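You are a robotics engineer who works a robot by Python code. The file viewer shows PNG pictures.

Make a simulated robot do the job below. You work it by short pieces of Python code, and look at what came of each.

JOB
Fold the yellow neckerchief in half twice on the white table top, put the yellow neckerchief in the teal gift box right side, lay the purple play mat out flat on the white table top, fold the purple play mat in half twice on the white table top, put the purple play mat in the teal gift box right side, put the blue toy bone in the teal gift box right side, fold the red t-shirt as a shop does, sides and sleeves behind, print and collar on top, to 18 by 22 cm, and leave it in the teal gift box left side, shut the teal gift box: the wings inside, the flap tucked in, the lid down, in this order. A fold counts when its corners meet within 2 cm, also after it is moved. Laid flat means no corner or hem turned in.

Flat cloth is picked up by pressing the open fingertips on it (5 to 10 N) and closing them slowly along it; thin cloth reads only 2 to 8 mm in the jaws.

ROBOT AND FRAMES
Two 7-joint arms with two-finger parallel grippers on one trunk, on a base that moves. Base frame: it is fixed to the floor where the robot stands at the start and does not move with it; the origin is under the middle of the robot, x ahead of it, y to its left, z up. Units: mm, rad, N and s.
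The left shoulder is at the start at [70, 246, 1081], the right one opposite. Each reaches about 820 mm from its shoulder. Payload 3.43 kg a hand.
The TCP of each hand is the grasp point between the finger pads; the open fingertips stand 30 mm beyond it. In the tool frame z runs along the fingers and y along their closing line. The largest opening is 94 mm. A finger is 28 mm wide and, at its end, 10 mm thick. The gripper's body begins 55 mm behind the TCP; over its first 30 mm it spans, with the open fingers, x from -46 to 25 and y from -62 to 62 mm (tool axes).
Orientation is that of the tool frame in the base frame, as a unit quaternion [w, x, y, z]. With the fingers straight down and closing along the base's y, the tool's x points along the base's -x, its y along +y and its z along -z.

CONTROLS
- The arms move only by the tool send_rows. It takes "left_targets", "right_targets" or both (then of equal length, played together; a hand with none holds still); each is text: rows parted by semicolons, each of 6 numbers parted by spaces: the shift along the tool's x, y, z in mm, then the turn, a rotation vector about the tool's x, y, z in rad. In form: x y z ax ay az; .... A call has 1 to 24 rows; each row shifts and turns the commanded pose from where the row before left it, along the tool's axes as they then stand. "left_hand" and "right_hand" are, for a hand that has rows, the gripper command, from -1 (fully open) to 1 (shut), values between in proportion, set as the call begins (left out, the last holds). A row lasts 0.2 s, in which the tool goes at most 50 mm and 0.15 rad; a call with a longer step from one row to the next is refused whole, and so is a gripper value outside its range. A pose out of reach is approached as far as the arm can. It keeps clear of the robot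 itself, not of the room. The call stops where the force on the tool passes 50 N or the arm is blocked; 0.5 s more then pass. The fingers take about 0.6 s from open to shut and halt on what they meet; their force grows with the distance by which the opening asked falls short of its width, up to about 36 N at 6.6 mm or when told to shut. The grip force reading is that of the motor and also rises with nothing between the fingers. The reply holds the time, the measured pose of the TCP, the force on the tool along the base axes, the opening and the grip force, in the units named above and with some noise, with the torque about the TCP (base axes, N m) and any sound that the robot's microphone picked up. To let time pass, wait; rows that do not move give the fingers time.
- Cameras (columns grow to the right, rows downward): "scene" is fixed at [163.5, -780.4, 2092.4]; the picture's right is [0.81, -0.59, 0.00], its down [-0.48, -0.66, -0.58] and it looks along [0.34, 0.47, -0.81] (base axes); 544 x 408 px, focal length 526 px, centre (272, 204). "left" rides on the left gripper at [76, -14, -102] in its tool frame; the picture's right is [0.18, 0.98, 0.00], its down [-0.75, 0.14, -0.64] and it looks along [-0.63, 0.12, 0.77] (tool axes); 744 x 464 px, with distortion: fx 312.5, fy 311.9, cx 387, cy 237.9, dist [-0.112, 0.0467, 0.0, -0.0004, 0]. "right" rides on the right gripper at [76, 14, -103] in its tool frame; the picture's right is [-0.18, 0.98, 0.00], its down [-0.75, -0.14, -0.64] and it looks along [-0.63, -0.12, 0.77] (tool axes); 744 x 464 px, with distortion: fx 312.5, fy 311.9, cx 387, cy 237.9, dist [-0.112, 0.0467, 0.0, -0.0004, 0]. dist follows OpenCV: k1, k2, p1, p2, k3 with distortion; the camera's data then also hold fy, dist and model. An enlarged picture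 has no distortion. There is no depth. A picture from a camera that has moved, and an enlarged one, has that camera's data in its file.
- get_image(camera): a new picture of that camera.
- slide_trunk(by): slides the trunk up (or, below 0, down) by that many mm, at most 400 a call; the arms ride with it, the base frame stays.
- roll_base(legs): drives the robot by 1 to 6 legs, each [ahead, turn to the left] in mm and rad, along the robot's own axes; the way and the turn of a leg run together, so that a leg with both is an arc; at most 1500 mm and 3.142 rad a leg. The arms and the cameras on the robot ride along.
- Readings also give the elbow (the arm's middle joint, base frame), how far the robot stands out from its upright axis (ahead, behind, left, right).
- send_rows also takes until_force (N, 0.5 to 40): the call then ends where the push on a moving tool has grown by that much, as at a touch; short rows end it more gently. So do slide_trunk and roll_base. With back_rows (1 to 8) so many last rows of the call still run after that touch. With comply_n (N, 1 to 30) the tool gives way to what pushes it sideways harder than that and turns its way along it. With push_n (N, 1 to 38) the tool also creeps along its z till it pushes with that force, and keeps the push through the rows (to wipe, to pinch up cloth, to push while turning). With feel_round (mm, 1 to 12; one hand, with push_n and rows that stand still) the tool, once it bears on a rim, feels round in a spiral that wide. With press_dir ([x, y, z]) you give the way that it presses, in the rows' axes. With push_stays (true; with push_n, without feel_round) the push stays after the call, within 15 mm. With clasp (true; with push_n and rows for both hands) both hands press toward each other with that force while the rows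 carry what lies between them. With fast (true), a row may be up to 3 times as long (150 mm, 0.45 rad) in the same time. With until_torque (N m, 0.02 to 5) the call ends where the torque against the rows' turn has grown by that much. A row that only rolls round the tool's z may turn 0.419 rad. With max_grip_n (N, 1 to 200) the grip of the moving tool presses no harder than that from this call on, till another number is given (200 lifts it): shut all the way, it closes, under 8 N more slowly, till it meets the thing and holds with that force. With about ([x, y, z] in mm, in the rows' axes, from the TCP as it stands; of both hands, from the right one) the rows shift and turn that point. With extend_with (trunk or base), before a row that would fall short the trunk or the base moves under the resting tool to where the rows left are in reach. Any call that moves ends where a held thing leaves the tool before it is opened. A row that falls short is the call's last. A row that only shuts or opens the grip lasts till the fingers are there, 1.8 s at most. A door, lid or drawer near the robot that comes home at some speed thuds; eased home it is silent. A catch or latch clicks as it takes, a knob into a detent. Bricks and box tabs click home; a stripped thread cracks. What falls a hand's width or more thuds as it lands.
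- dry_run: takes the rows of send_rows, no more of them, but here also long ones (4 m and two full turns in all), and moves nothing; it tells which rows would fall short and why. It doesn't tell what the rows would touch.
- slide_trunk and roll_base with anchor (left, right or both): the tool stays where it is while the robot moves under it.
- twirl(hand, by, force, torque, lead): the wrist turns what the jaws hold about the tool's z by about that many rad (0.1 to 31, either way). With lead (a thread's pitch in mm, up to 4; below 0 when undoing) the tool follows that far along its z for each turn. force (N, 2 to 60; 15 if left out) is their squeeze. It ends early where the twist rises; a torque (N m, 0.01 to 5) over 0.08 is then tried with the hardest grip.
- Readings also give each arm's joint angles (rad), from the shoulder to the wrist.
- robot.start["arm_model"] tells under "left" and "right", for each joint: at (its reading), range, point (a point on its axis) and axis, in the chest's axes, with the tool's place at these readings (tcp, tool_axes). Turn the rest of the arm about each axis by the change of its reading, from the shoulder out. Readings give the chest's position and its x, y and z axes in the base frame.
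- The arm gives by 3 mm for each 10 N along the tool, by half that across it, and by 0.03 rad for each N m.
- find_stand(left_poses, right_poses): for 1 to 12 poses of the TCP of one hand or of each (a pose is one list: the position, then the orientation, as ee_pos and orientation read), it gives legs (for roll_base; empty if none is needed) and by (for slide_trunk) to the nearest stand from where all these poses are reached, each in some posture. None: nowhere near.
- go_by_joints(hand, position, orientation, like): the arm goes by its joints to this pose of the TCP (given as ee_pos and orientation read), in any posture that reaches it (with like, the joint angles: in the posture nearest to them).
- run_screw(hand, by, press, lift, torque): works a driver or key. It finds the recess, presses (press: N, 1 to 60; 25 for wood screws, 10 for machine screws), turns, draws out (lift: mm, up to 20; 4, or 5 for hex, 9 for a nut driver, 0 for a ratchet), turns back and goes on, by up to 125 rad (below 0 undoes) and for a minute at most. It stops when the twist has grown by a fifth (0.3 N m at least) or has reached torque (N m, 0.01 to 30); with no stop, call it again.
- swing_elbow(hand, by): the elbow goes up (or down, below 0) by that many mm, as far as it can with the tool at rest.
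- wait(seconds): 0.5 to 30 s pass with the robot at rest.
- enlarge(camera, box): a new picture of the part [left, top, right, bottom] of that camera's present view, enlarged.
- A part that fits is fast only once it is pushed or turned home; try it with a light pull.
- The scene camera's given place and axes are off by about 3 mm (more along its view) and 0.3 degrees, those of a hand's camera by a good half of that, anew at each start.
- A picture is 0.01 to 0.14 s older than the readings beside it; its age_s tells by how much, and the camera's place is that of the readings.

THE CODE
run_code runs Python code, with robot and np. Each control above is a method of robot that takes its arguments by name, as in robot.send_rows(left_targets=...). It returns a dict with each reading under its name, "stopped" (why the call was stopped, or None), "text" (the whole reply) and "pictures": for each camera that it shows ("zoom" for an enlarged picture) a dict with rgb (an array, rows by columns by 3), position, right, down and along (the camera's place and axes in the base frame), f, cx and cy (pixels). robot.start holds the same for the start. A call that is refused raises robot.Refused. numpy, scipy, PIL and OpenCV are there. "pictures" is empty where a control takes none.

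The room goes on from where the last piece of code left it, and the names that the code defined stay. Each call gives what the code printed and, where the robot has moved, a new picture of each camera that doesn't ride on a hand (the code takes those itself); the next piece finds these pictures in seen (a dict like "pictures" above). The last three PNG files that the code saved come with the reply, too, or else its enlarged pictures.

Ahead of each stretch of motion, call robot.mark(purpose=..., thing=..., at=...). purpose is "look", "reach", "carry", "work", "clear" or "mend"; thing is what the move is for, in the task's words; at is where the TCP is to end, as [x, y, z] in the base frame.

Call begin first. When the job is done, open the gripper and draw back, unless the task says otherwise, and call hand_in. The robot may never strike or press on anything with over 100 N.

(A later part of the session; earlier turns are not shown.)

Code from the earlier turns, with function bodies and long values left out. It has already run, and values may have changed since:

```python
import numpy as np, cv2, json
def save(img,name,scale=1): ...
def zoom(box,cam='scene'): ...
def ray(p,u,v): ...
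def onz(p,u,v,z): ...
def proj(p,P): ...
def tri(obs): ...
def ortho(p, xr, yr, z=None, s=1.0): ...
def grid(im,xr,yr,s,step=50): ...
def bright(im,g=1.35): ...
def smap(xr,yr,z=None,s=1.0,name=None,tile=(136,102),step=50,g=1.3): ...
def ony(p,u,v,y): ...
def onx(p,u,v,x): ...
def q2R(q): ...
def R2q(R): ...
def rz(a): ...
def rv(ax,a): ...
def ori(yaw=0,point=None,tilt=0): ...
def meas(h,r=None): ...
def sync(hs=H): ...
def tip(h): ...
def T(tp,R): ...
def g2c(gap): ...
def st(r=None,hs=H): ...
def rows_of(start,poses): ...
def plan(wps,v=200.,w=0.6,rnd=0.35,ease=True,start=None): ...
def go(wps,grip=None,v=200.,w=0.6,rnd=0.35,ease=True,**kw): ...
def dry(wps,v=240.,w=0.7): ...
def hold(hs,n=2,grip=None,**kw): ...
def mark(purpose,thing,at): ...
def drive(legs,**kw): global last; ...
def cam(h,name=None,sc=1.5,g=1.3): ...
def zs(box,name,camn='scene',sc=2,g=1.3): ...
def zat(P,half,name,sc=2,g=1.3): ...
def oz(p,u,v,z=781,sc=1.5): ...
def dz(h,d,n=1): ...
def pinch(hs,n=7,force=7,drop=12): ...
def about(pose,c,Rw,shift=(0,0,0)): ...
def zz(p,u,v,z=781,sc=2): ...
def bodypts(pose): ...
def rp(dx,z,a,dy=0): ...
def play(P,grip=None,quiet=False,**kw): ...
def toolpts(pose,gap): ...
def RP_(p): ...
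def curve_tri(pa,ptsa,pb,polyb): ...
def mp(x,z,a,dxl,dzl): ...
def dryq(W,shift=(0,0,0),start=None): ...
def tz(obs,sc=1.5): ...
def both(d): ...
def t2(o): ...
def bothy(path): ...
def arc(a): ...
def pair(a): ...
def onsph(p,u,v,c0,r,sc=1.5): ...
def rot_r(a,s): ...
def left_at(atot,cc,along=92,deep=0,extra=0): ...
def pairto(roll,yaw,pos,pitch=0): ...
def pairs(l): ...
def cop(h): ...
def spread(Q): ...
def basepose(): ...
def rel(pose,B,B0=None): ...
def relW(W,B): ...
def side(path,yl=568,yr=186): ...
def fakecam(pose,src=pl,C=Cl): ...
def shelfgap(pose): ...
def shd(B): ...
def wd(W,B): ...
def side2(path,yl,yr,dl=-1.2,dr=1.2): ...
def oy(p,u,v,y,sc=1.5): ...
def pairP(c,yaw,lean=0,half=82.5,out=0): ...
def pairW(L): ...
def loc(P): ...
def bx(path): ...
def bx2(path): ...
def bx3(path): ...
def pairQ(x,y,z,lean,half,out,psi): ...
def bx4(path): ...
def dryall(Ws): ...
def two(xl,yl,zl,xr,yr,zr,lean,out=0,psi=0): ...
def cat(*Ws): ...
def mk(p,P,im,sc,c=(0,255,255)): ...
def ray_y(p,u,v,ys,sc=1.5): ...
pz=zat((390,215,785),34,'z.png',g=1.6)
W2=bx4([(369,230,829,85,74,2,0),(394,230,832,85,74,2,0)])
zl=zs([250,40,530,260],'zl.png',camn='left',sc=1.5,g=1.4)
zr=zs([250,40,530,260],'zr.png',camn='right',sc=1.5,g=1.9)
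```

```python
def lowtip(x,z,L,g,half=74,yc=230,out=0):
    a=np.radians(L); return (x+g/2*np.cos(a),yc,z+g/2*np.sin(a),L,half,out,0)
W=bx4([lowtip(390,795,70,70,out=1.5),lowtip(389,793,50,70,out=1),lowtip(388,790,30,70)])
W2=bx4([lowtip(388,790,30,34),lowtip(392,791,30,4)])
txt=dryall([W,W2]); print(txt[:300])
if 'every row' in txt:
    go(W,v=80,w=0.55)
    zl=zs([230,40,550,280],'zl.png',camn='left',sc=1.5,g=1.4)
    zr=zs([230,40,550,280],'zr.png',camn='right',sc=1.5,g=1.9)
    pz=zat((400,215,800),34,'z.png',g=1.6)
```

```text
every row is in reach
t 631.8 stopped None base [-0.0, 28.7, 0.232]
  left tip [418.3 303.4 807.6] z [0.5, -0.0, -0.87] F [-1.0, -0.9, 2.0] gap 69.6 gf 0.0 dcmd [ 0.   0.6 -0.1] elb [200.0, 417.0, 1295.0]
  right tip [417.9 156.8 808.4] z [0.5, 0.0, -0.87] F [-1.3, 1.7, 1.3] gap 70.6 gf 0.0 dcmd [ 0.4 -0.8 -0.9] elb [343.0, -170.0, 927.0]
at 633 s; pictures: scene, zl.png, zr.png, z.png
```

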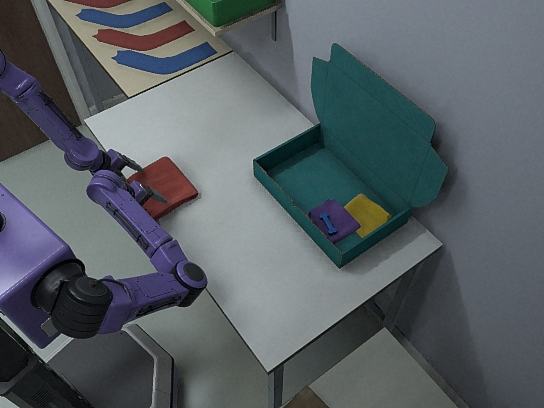

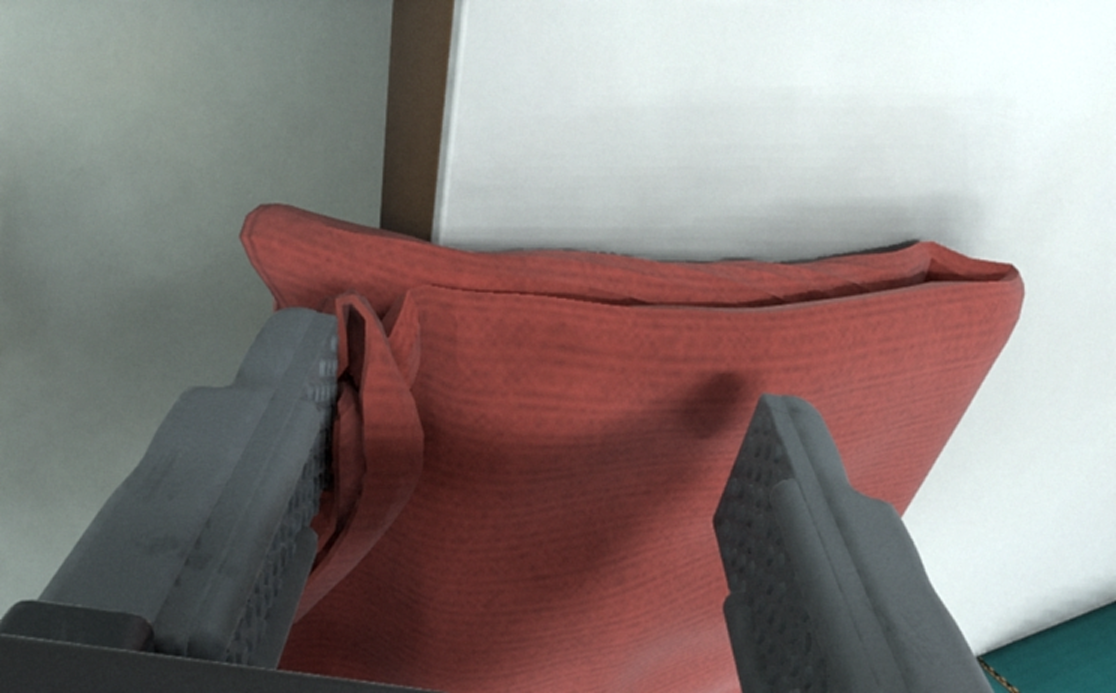

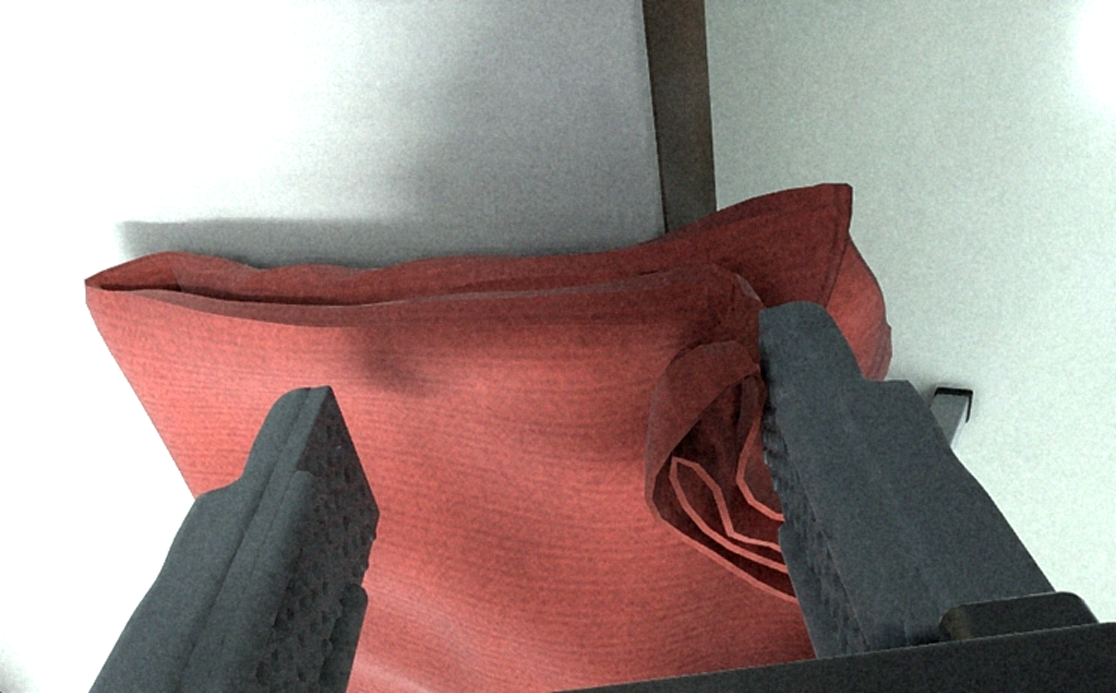

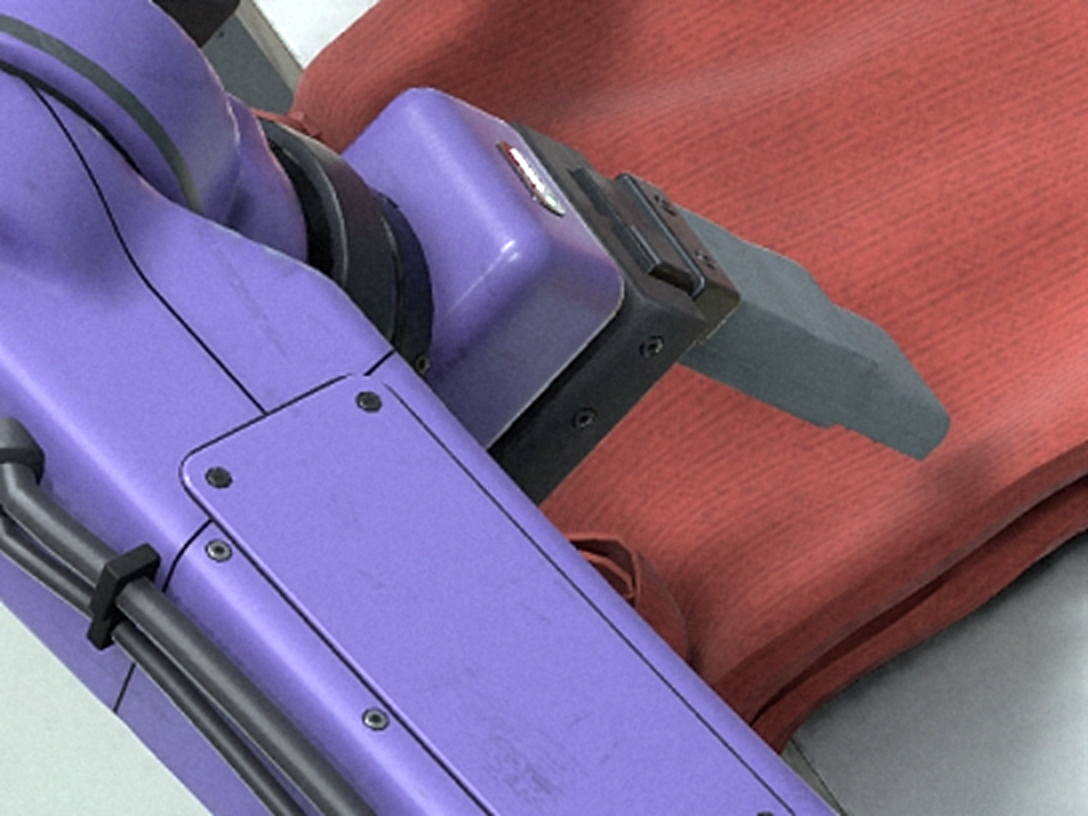

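```python
A=bx4([lowtip(387,789,30,50),lowtip(387,788,30,30),lowtip(387,788,30,30)])
play(A,grip={'left':32,'right':32},quiet=True)
A=bx4([lowtip(387,787,30,18),lowtip(388,787,30,6),lowtip(389,787,30,4),lowtip(389,787,30,4),lowtip(389,787,30,4),lowtip(389,787,30,4)])
play(A,grip={'left':0,'right':0},max_grip_n=30)
zl=zs([230,40,550,280],'zl.png',camn='left',sc=1.5,g=1.4)
zr=zs([230,40,550,280],'zr.png',camn='right',sc=1.5,g=1.9)
```

```text
t 638.5 stopped None base [0.1, 28.7, 0.232]
  left tip [390.9 303.6 788.1] z [0.5, -0.0, -0.87] F [-1.2, 0.0, 1.5] gap 3.1 gf 28.1 dcmd [-0.2  0.4 -0.1] elb [206.0, 424.0, 1283.0]
  right tip [390.7 157.  788.7] z [0.5, 0.0, -0.86] F [-1.1, 1.9, 1.5] gap 3.8 gf 35.6 dcmd [ 0.1 -1.  -0.6] elb [334.0, -169.0, 918.0]
at 639 s; pictures: scene, zl.png, zr.png
```

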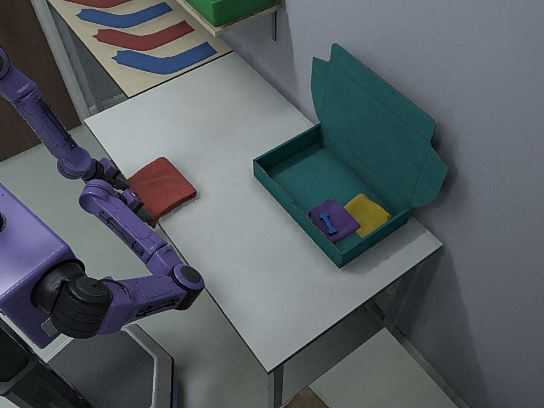

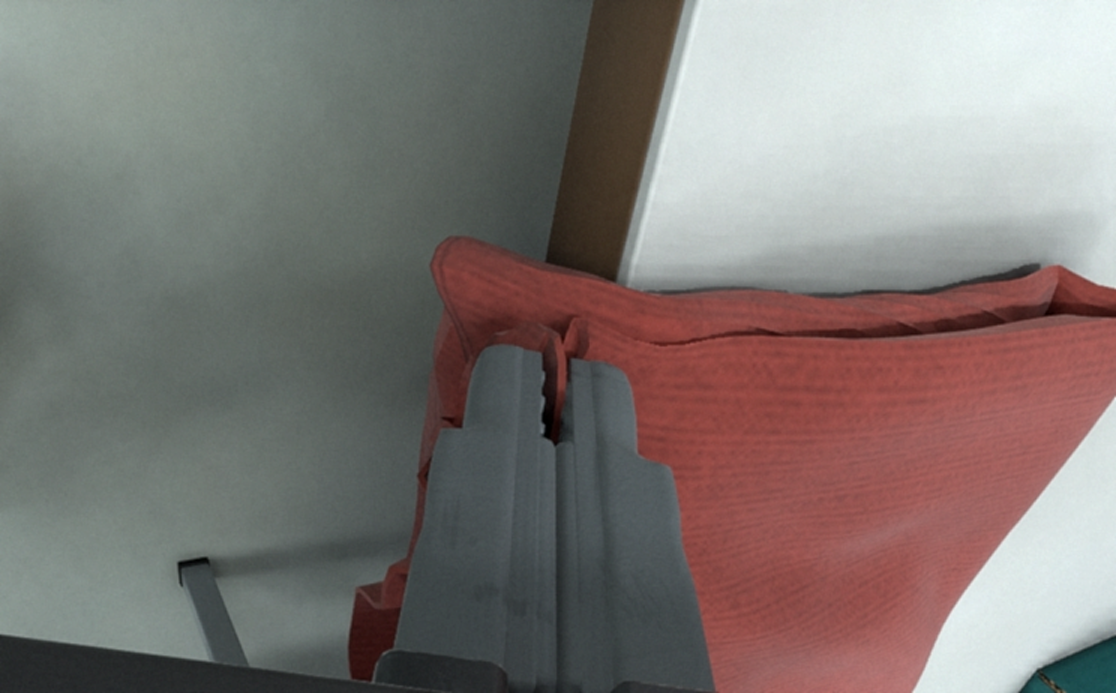

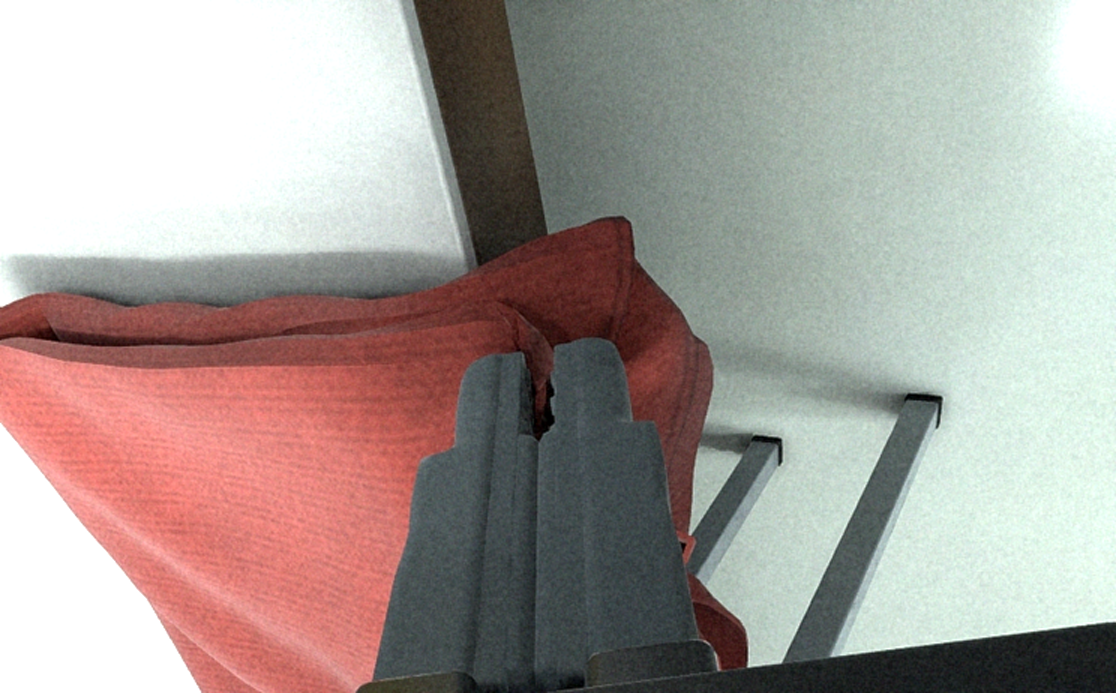

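```python
mark('mend','red t-shirt',(565,303,995))
W=bx4([(384,229,815,30,75,0,0),(380,227,852,28,77,0,0),(415,225.5,918,25,77.5,0,0),(485,225.5,966,22,77.5,0,0),(555,225.5,974,18,77.5,0,0),(578,225.5,966,16,77.5,0,0)])
txt=dryq(W); print(txt,[round(shelfgap(q)) for q in W['left']])
if 'every row' in txt:
    go(W,v=[70,110,140,140,140,100])
    pL=cam('left','l.png'); pR=cam('right','r.png')
    a,m=ortho(pL,(340,660),(100,380),788,2.5); b,m=ortho(pR,(340,660),(100,380),788,2.5)
    save(np.hstack([grid(bright(a,1.4),(340,660),(100,380),2.5,20),grid(bright(b,1.4),(340,660),(100,380),2.5,20)]),'a.png')
```

```text
every row is in reach [446, 433, 377, 296, 220, 196]
t 643.3 stopped None base [0.1, 28.7, 0.232]
  left tip [577.9 302.6 965.2] z [0.27, 0.0, -0.96] F [-0.9, 0.0, 1.0] gap 3.1 gf 28.3 dcmd [0.  0.4 0.7] elb [217.0, 270.0, 1323.0]
  right tip [577.9 147.7 966.4] z [0.28, 0.0, -0.96] F [-0.2, 1.5, 0.7] gap 3.8 gf 35.6 dcmd [ 0.3  0.4 -0.4] elb [406.0, -149.0, 1064.0]
at 644 s; pictures: scene, l.png, r.png, a.png
```

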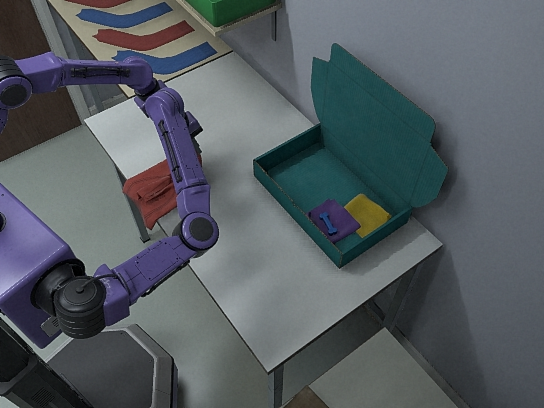

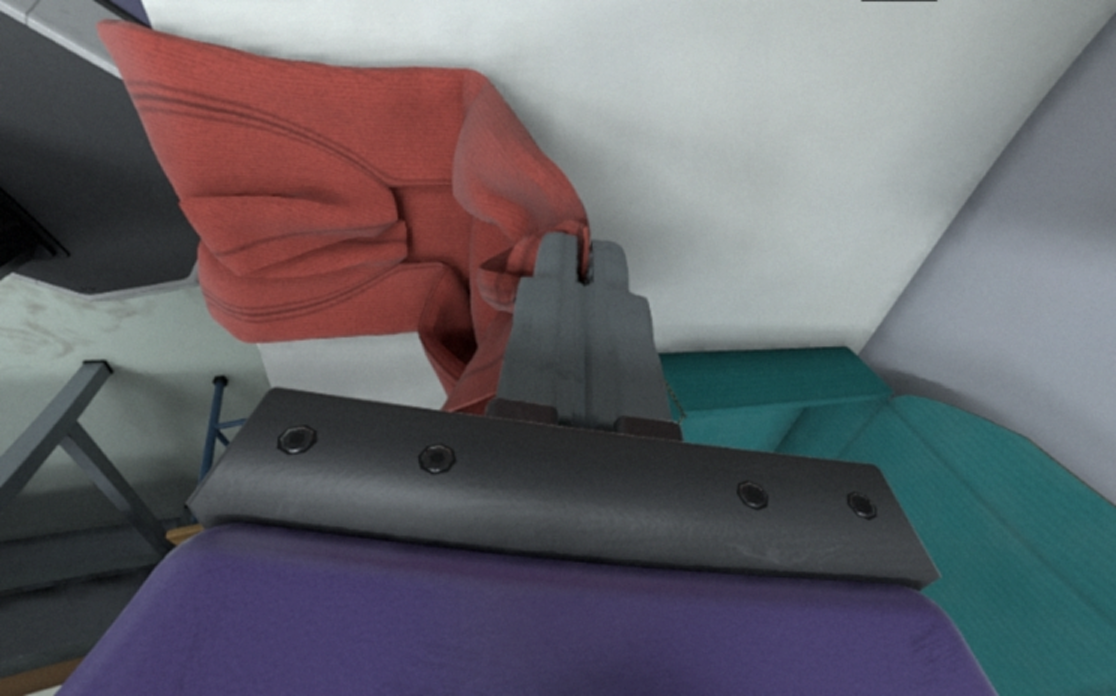

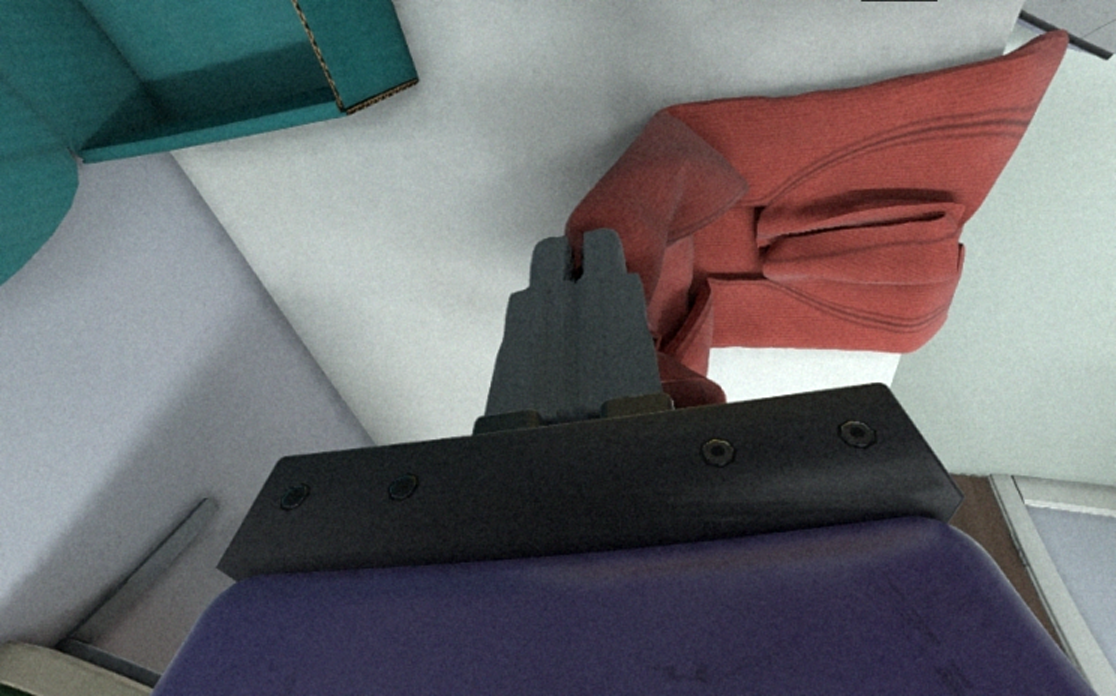

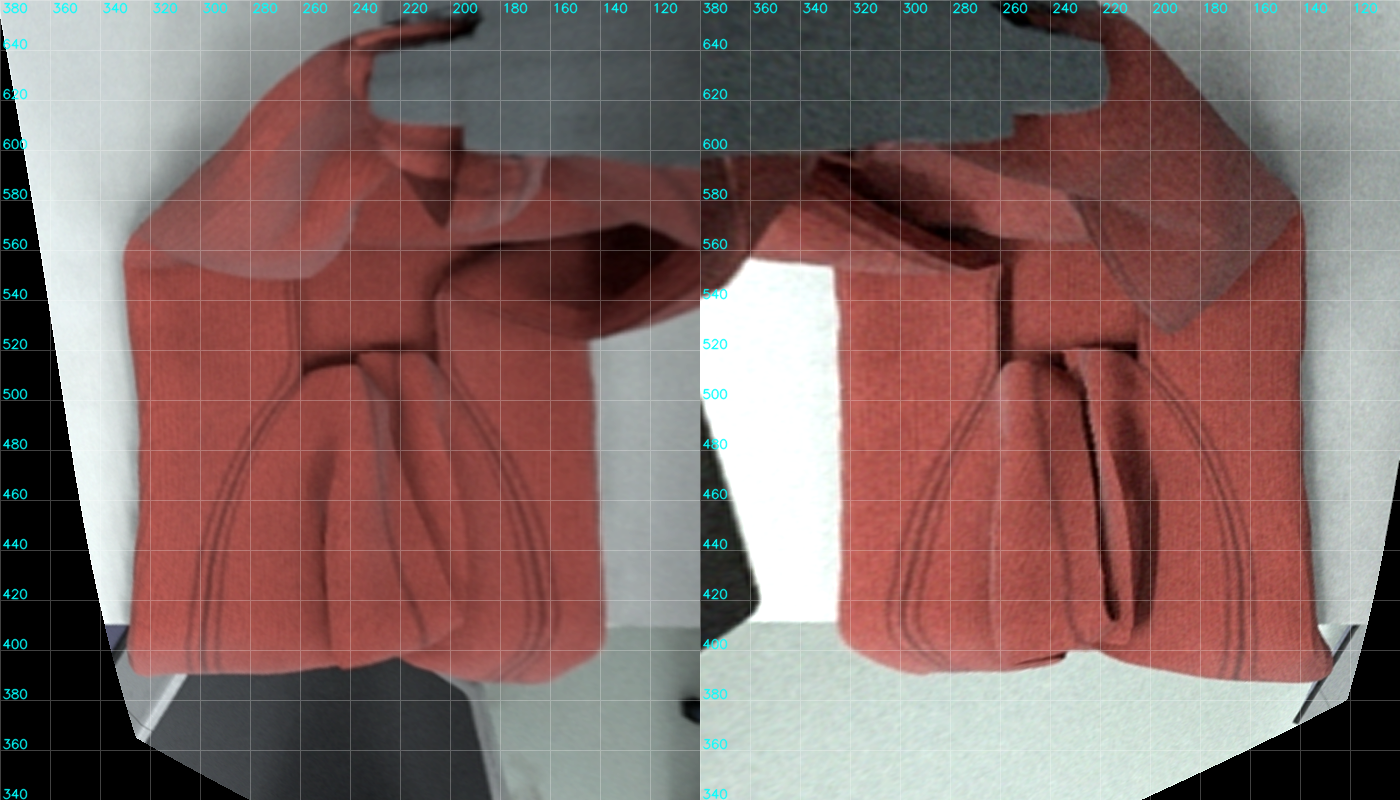

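```python
print('armpit L',t2([(pL,392,187,1.5),(pR,768,280,1.5)]),'R',t2([(pL,406,263,1.5),(pR,762,207,1.5)]))
print('billow R',t2([(pL,417,330,1.5),(pR,748,190,1.5)]))
zl=zs([270,30,430,290],'zl.png',camn='left',sc=1.6,g=1.4)
zr=zs([360,50,520,290],'zr.png',camn='right',sc=1.6,g=1.8)
pz=zat((560,235,860),50,'z.png',g=1.5)
```

```text
armpit L (array([511.9, 260. , 790.5]), [0.3, 0.3]) R (array([518.2, 205.6, 789.1]), [0.2, 0.2])
billow R (array([525.8, 177.5, 828.8]), [1.3, 1.3])
at 646 s; pictures: zl.png, zr.png, z.png
```

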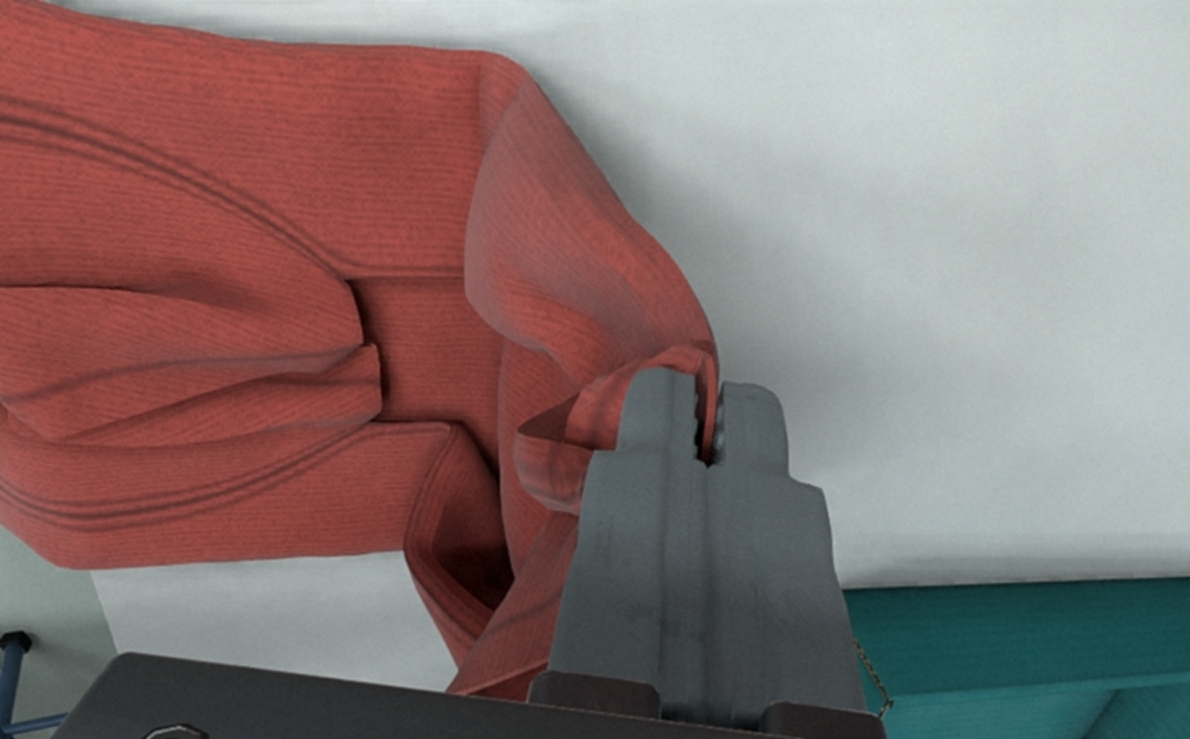

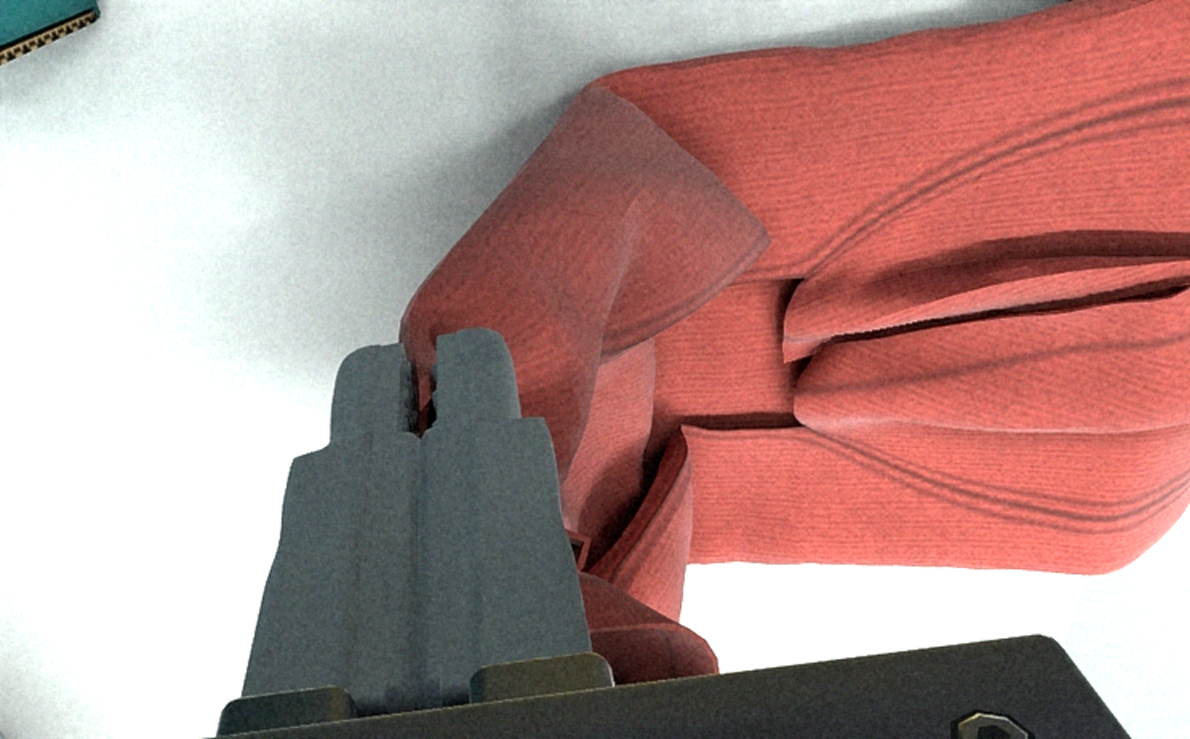

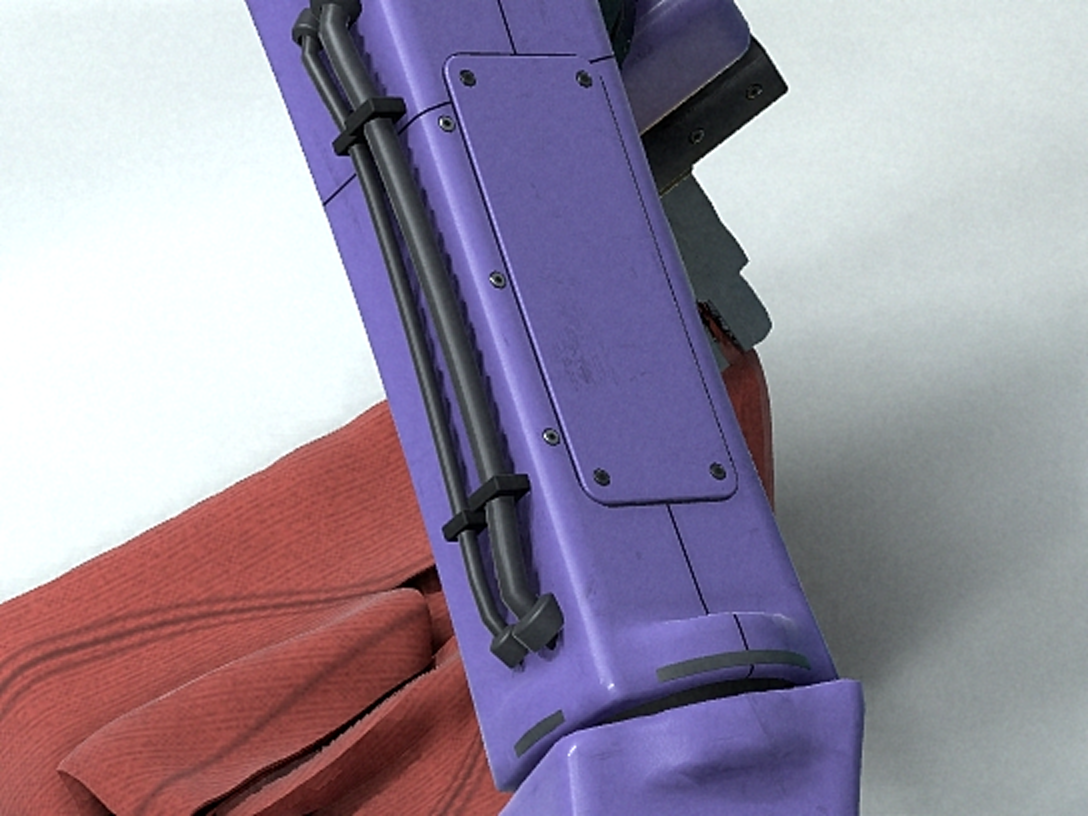

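```python
mark('mend','red t-shirt',(665,303,985))
W=bx4([(665,226.5,955,4,77.5,0,0)])
txt=dryq(W); print(txt,[round(shelfgap(q)) for q in W['left']],wd(W,basepose()))
if 'every row' in txt:
    go(W,v=90)
    pL=cam('left','l.png'); pR=cam('right','r.png')
    smap((340,560),(90,370),z=789,s=3.2,name='m.png',tile=(91,68),step=20,g=1.5)
```

```text
left hand would fall short: row 1 (row 1: the arm is stretched; short by 10.0 mm and 0.017 rad; no clear posture reaches the last pose from here; it does with the base 100.0 mm ahead and 0.0 to the left; it does with the tool turned by [0.367, -0.367, 0.017] rad about the base axes; with extend_with the robot looks for a place from which the rows are in reach) [99] {'left': [644], 'right': [635]}
at 646 s; pictures: scene
```

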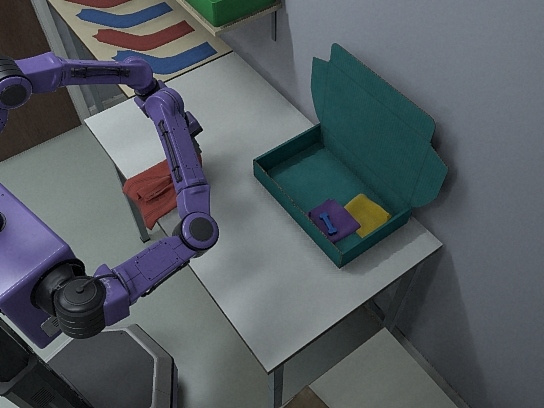

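```python
W=bx4([(665,226.5,955,20,77.5,0,0)])
txt=dryq(W); print(txt,[round(shelfgap(q)) for q in W['left']],wd(W,basepose()))
if 'every row' in txt:
    go(W,v=90)
    pL=cam('left','l.png'); pR=cam('right','r.png')
    smap((340,560),(90,370),z=789,s=3.2,name='m.png',tile=(91,68),step=20,g=1.5)
```

```text
every row is in reach [125] {'left': [583], 'right': [584]}
t 647.9 stopped None base [-0.0, 28.7, 0.232]
  left tip [665.6 303.7 954. ] z [0.34, 0.0, -0.94] F [-0.7, -0.5, 0.8] gap 3.1 gf 28.0 dcmd [-0.7  0.4  1. ] elb [269.0, 281.0, 1253.0]
  right tip [665.1 148.1 955.9] z [0.34, 0.0, -0.94] F [-1.0, 1.7, 0.5] gap 3.8 gf 36.0 dcmd [-0.2  1.  -0.9] elb [401.0, -116.0, 1077.0]
at 648 s; pictures: scene, l.png, r.png, m.png
```

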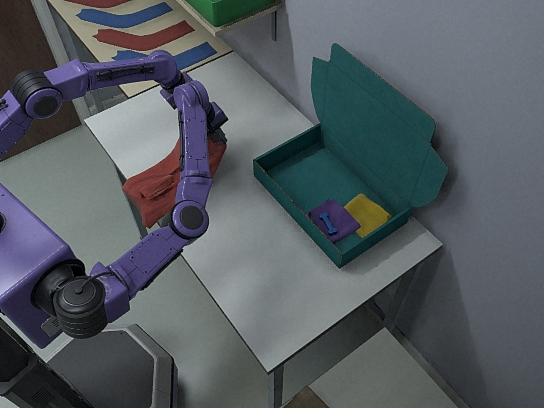

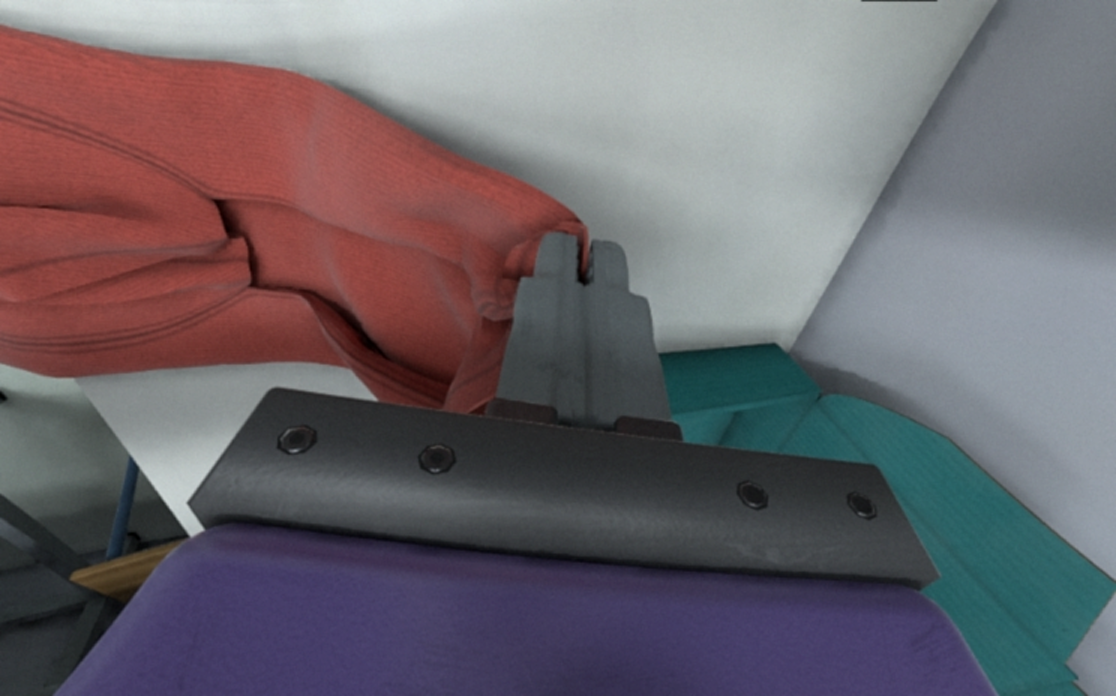

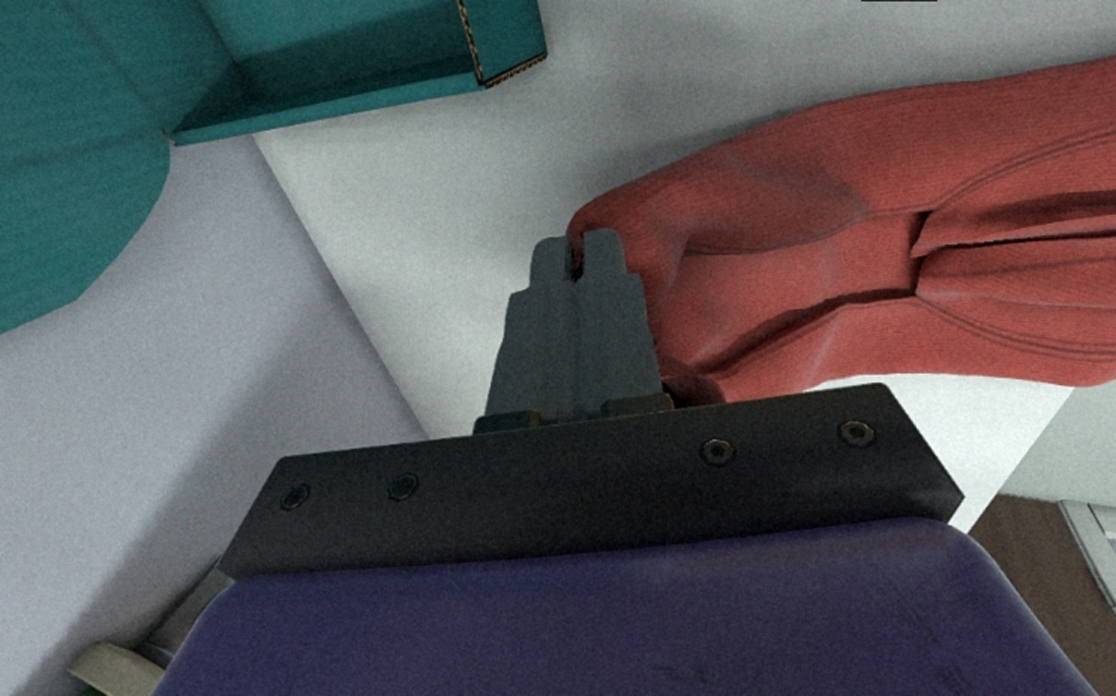

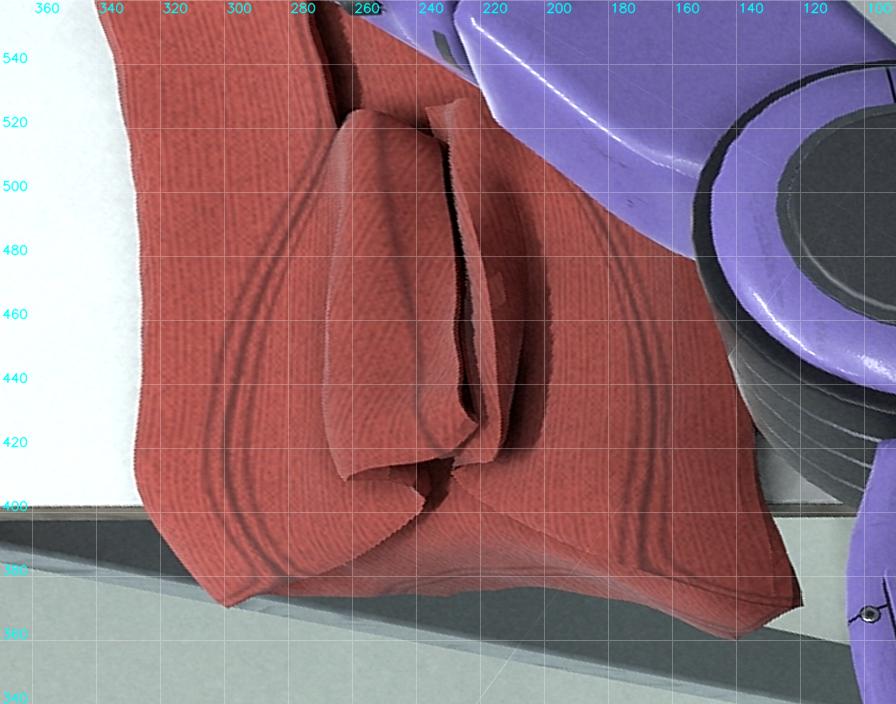

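```python
print('armpit L',t2([(pL,215,199,1.5),(pR,916,294,1.5)]),'R',t2([(pL,250,286,1.5),(pR,932,211,1.5)]))
```

```text
armpit L (array([519.9, 258.4, 790.3]), [0.0, 0.0]) R (array([524.3, 202.9, 790.4]), [0.1, 0.1])
at 648 s; pictures: none, as the robot has not moved
```

```python
W=bx4([(679,227.5,954,20,77.5,0,0)])
go(W,v=50)
pL=cam('left','l.png'); pR=cam('right','r.png')
smap((340,560),(90,370),z=789,s=3.2,name='m.png',tile=(91,68),step=20,g=1.5)
```

```text
t 649.3 stopped None base [0.1, 28.7, 0.232]
  left tip [679.  304.7 952.6] z [0.34, 0.0, -0.94] F [-1.3, 0.2, 0.3] gap 3.1 gf 27.7 dcmd [-0.1  0.4  1.4] elb [278.0, 284.0, 1235.0]
  right tip [679.1 149.3 954.7] z [0.34, 0.0, -0.94] F [-1.0, 1.6, 0.7] gap 3.8 gf 36.1 dcmd [-0.2  0.8 -0.7] elb [399.0, -106.0, 1086.0]
at 650 s; pictures: scene, l.png, r.png, m.png
```

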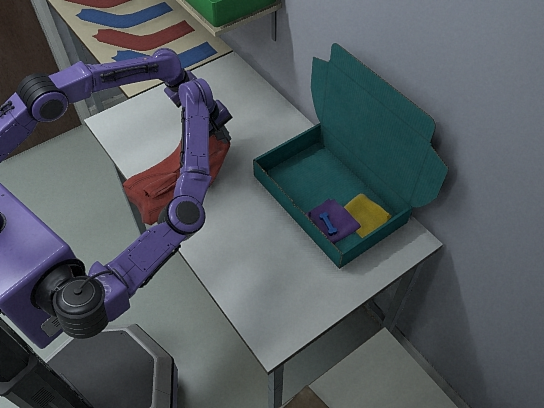

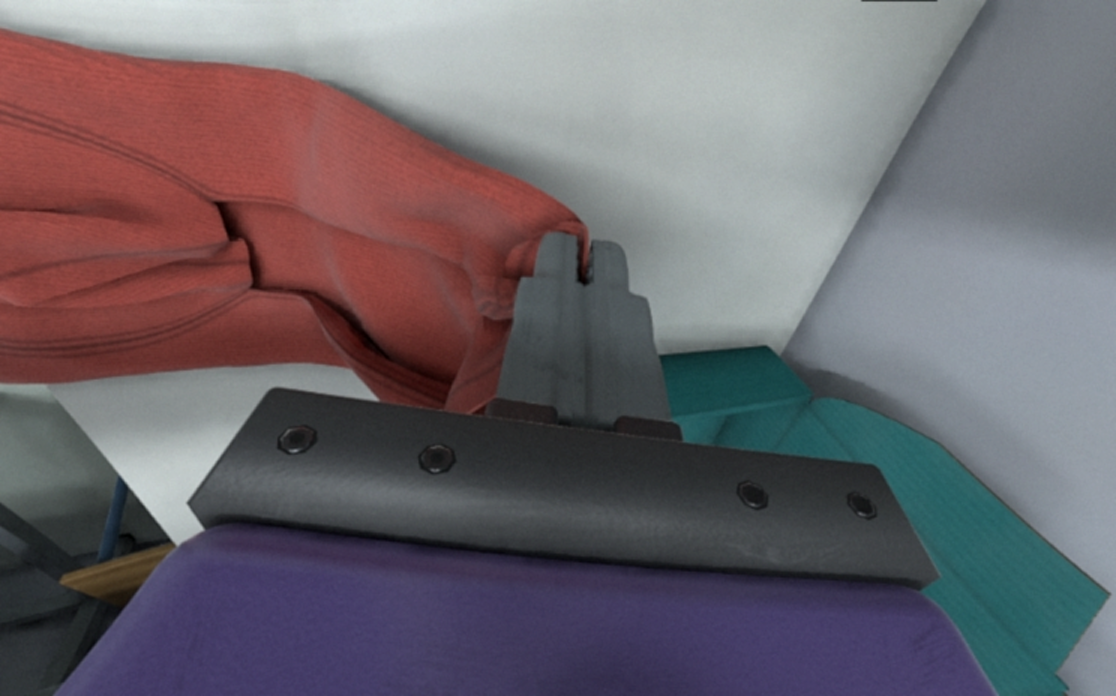

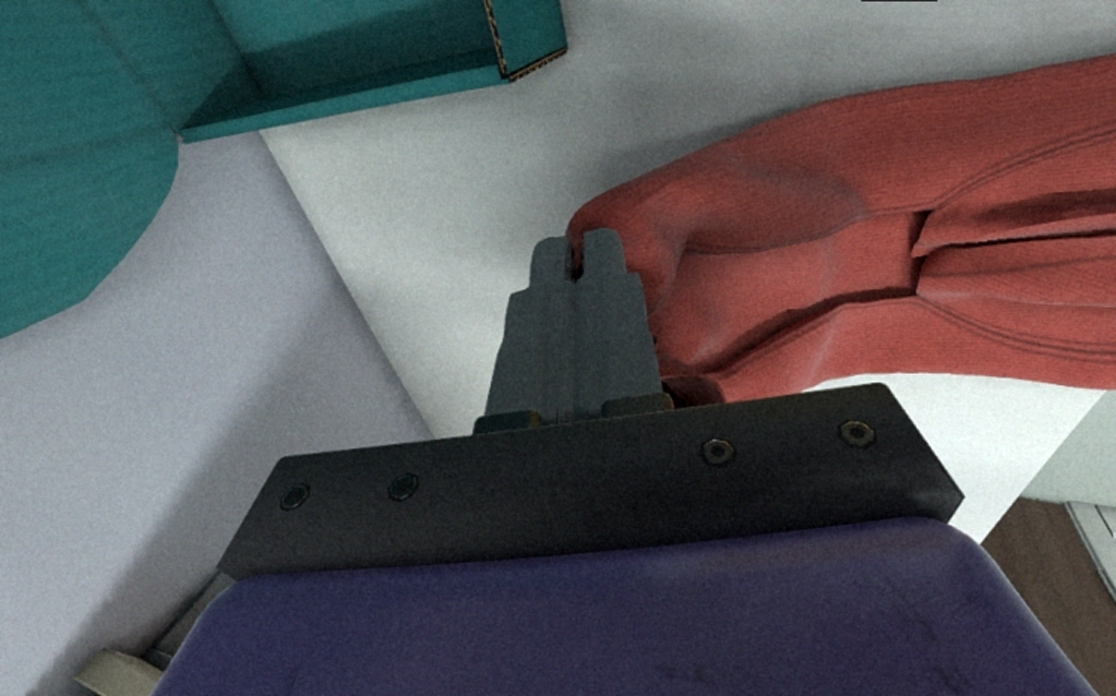

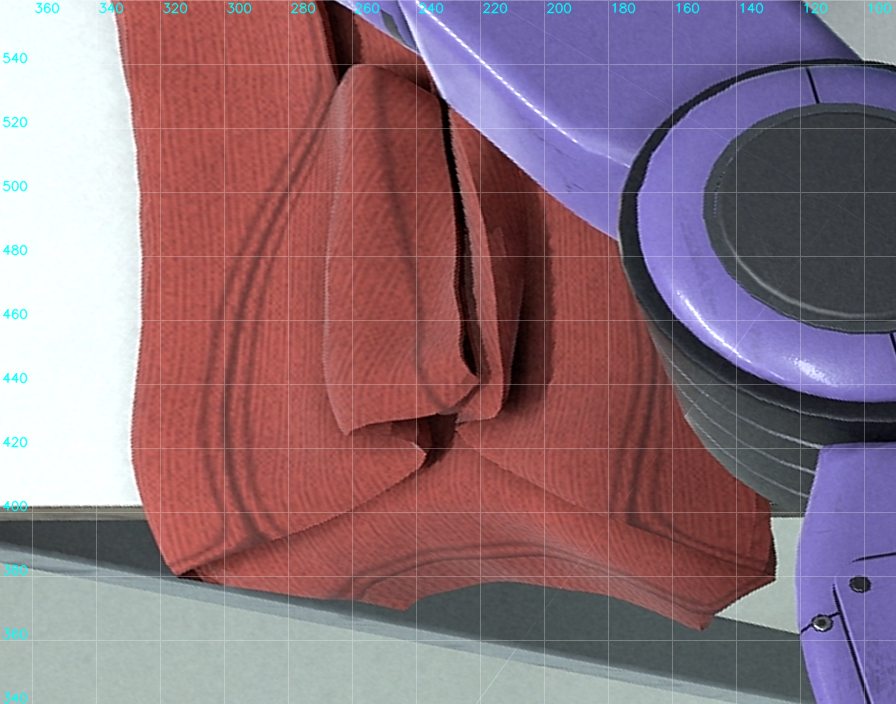

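```python
mark('work','red t-shirt',(372,305,827))
W=bx4([(612,227.5,967,20,77.5,0,0),(565,227.5,969,21,77.5,0,0),(518,227.5,960,24,77.5,0,0),(460,227.5,925,29,77.5,0,0),(413,227.5,870,35,77.5,0,0),(396,227.5,828,40,77.5,0,0),(392,227.5,803,44,77.5,0,0)])
txt=dryq(W); print(txt)
if 'every row' in txt:
    go(W,v=[130,140,140,140,130,100,60])
    pL=cam('left','l.png'); pR=cam('right','r.png')
    smap((320,620),(80,380),z=795,s=3.0,name='m.png',tile=(91,68),step=20,g=1.5)
```

```text
every row is in reach
t 654.0 stopped None base [0.1, 28.7, 0.232]
  left tip [391.5 304.7 802.9] z [0.69, 0.0, -0.72] F [-0.7, -1.1, 2.5] gap 3.1 gf 28.1 dcmd [ 0.5  0.3 -0. ] elb [230.0, 366.0, 1292.0]
  right tip [392.  150.4 803. ] z [0.69, 0.0, -0.72] F [-2.1, 2.1, 1.8] gap 3.6 gf 35.7 dcmd [-0.  -0.3 -0. ] elb [386.0, -150.0, 999.0]
at 656 s; pictures: scene, l.png, r.png, m.png
```

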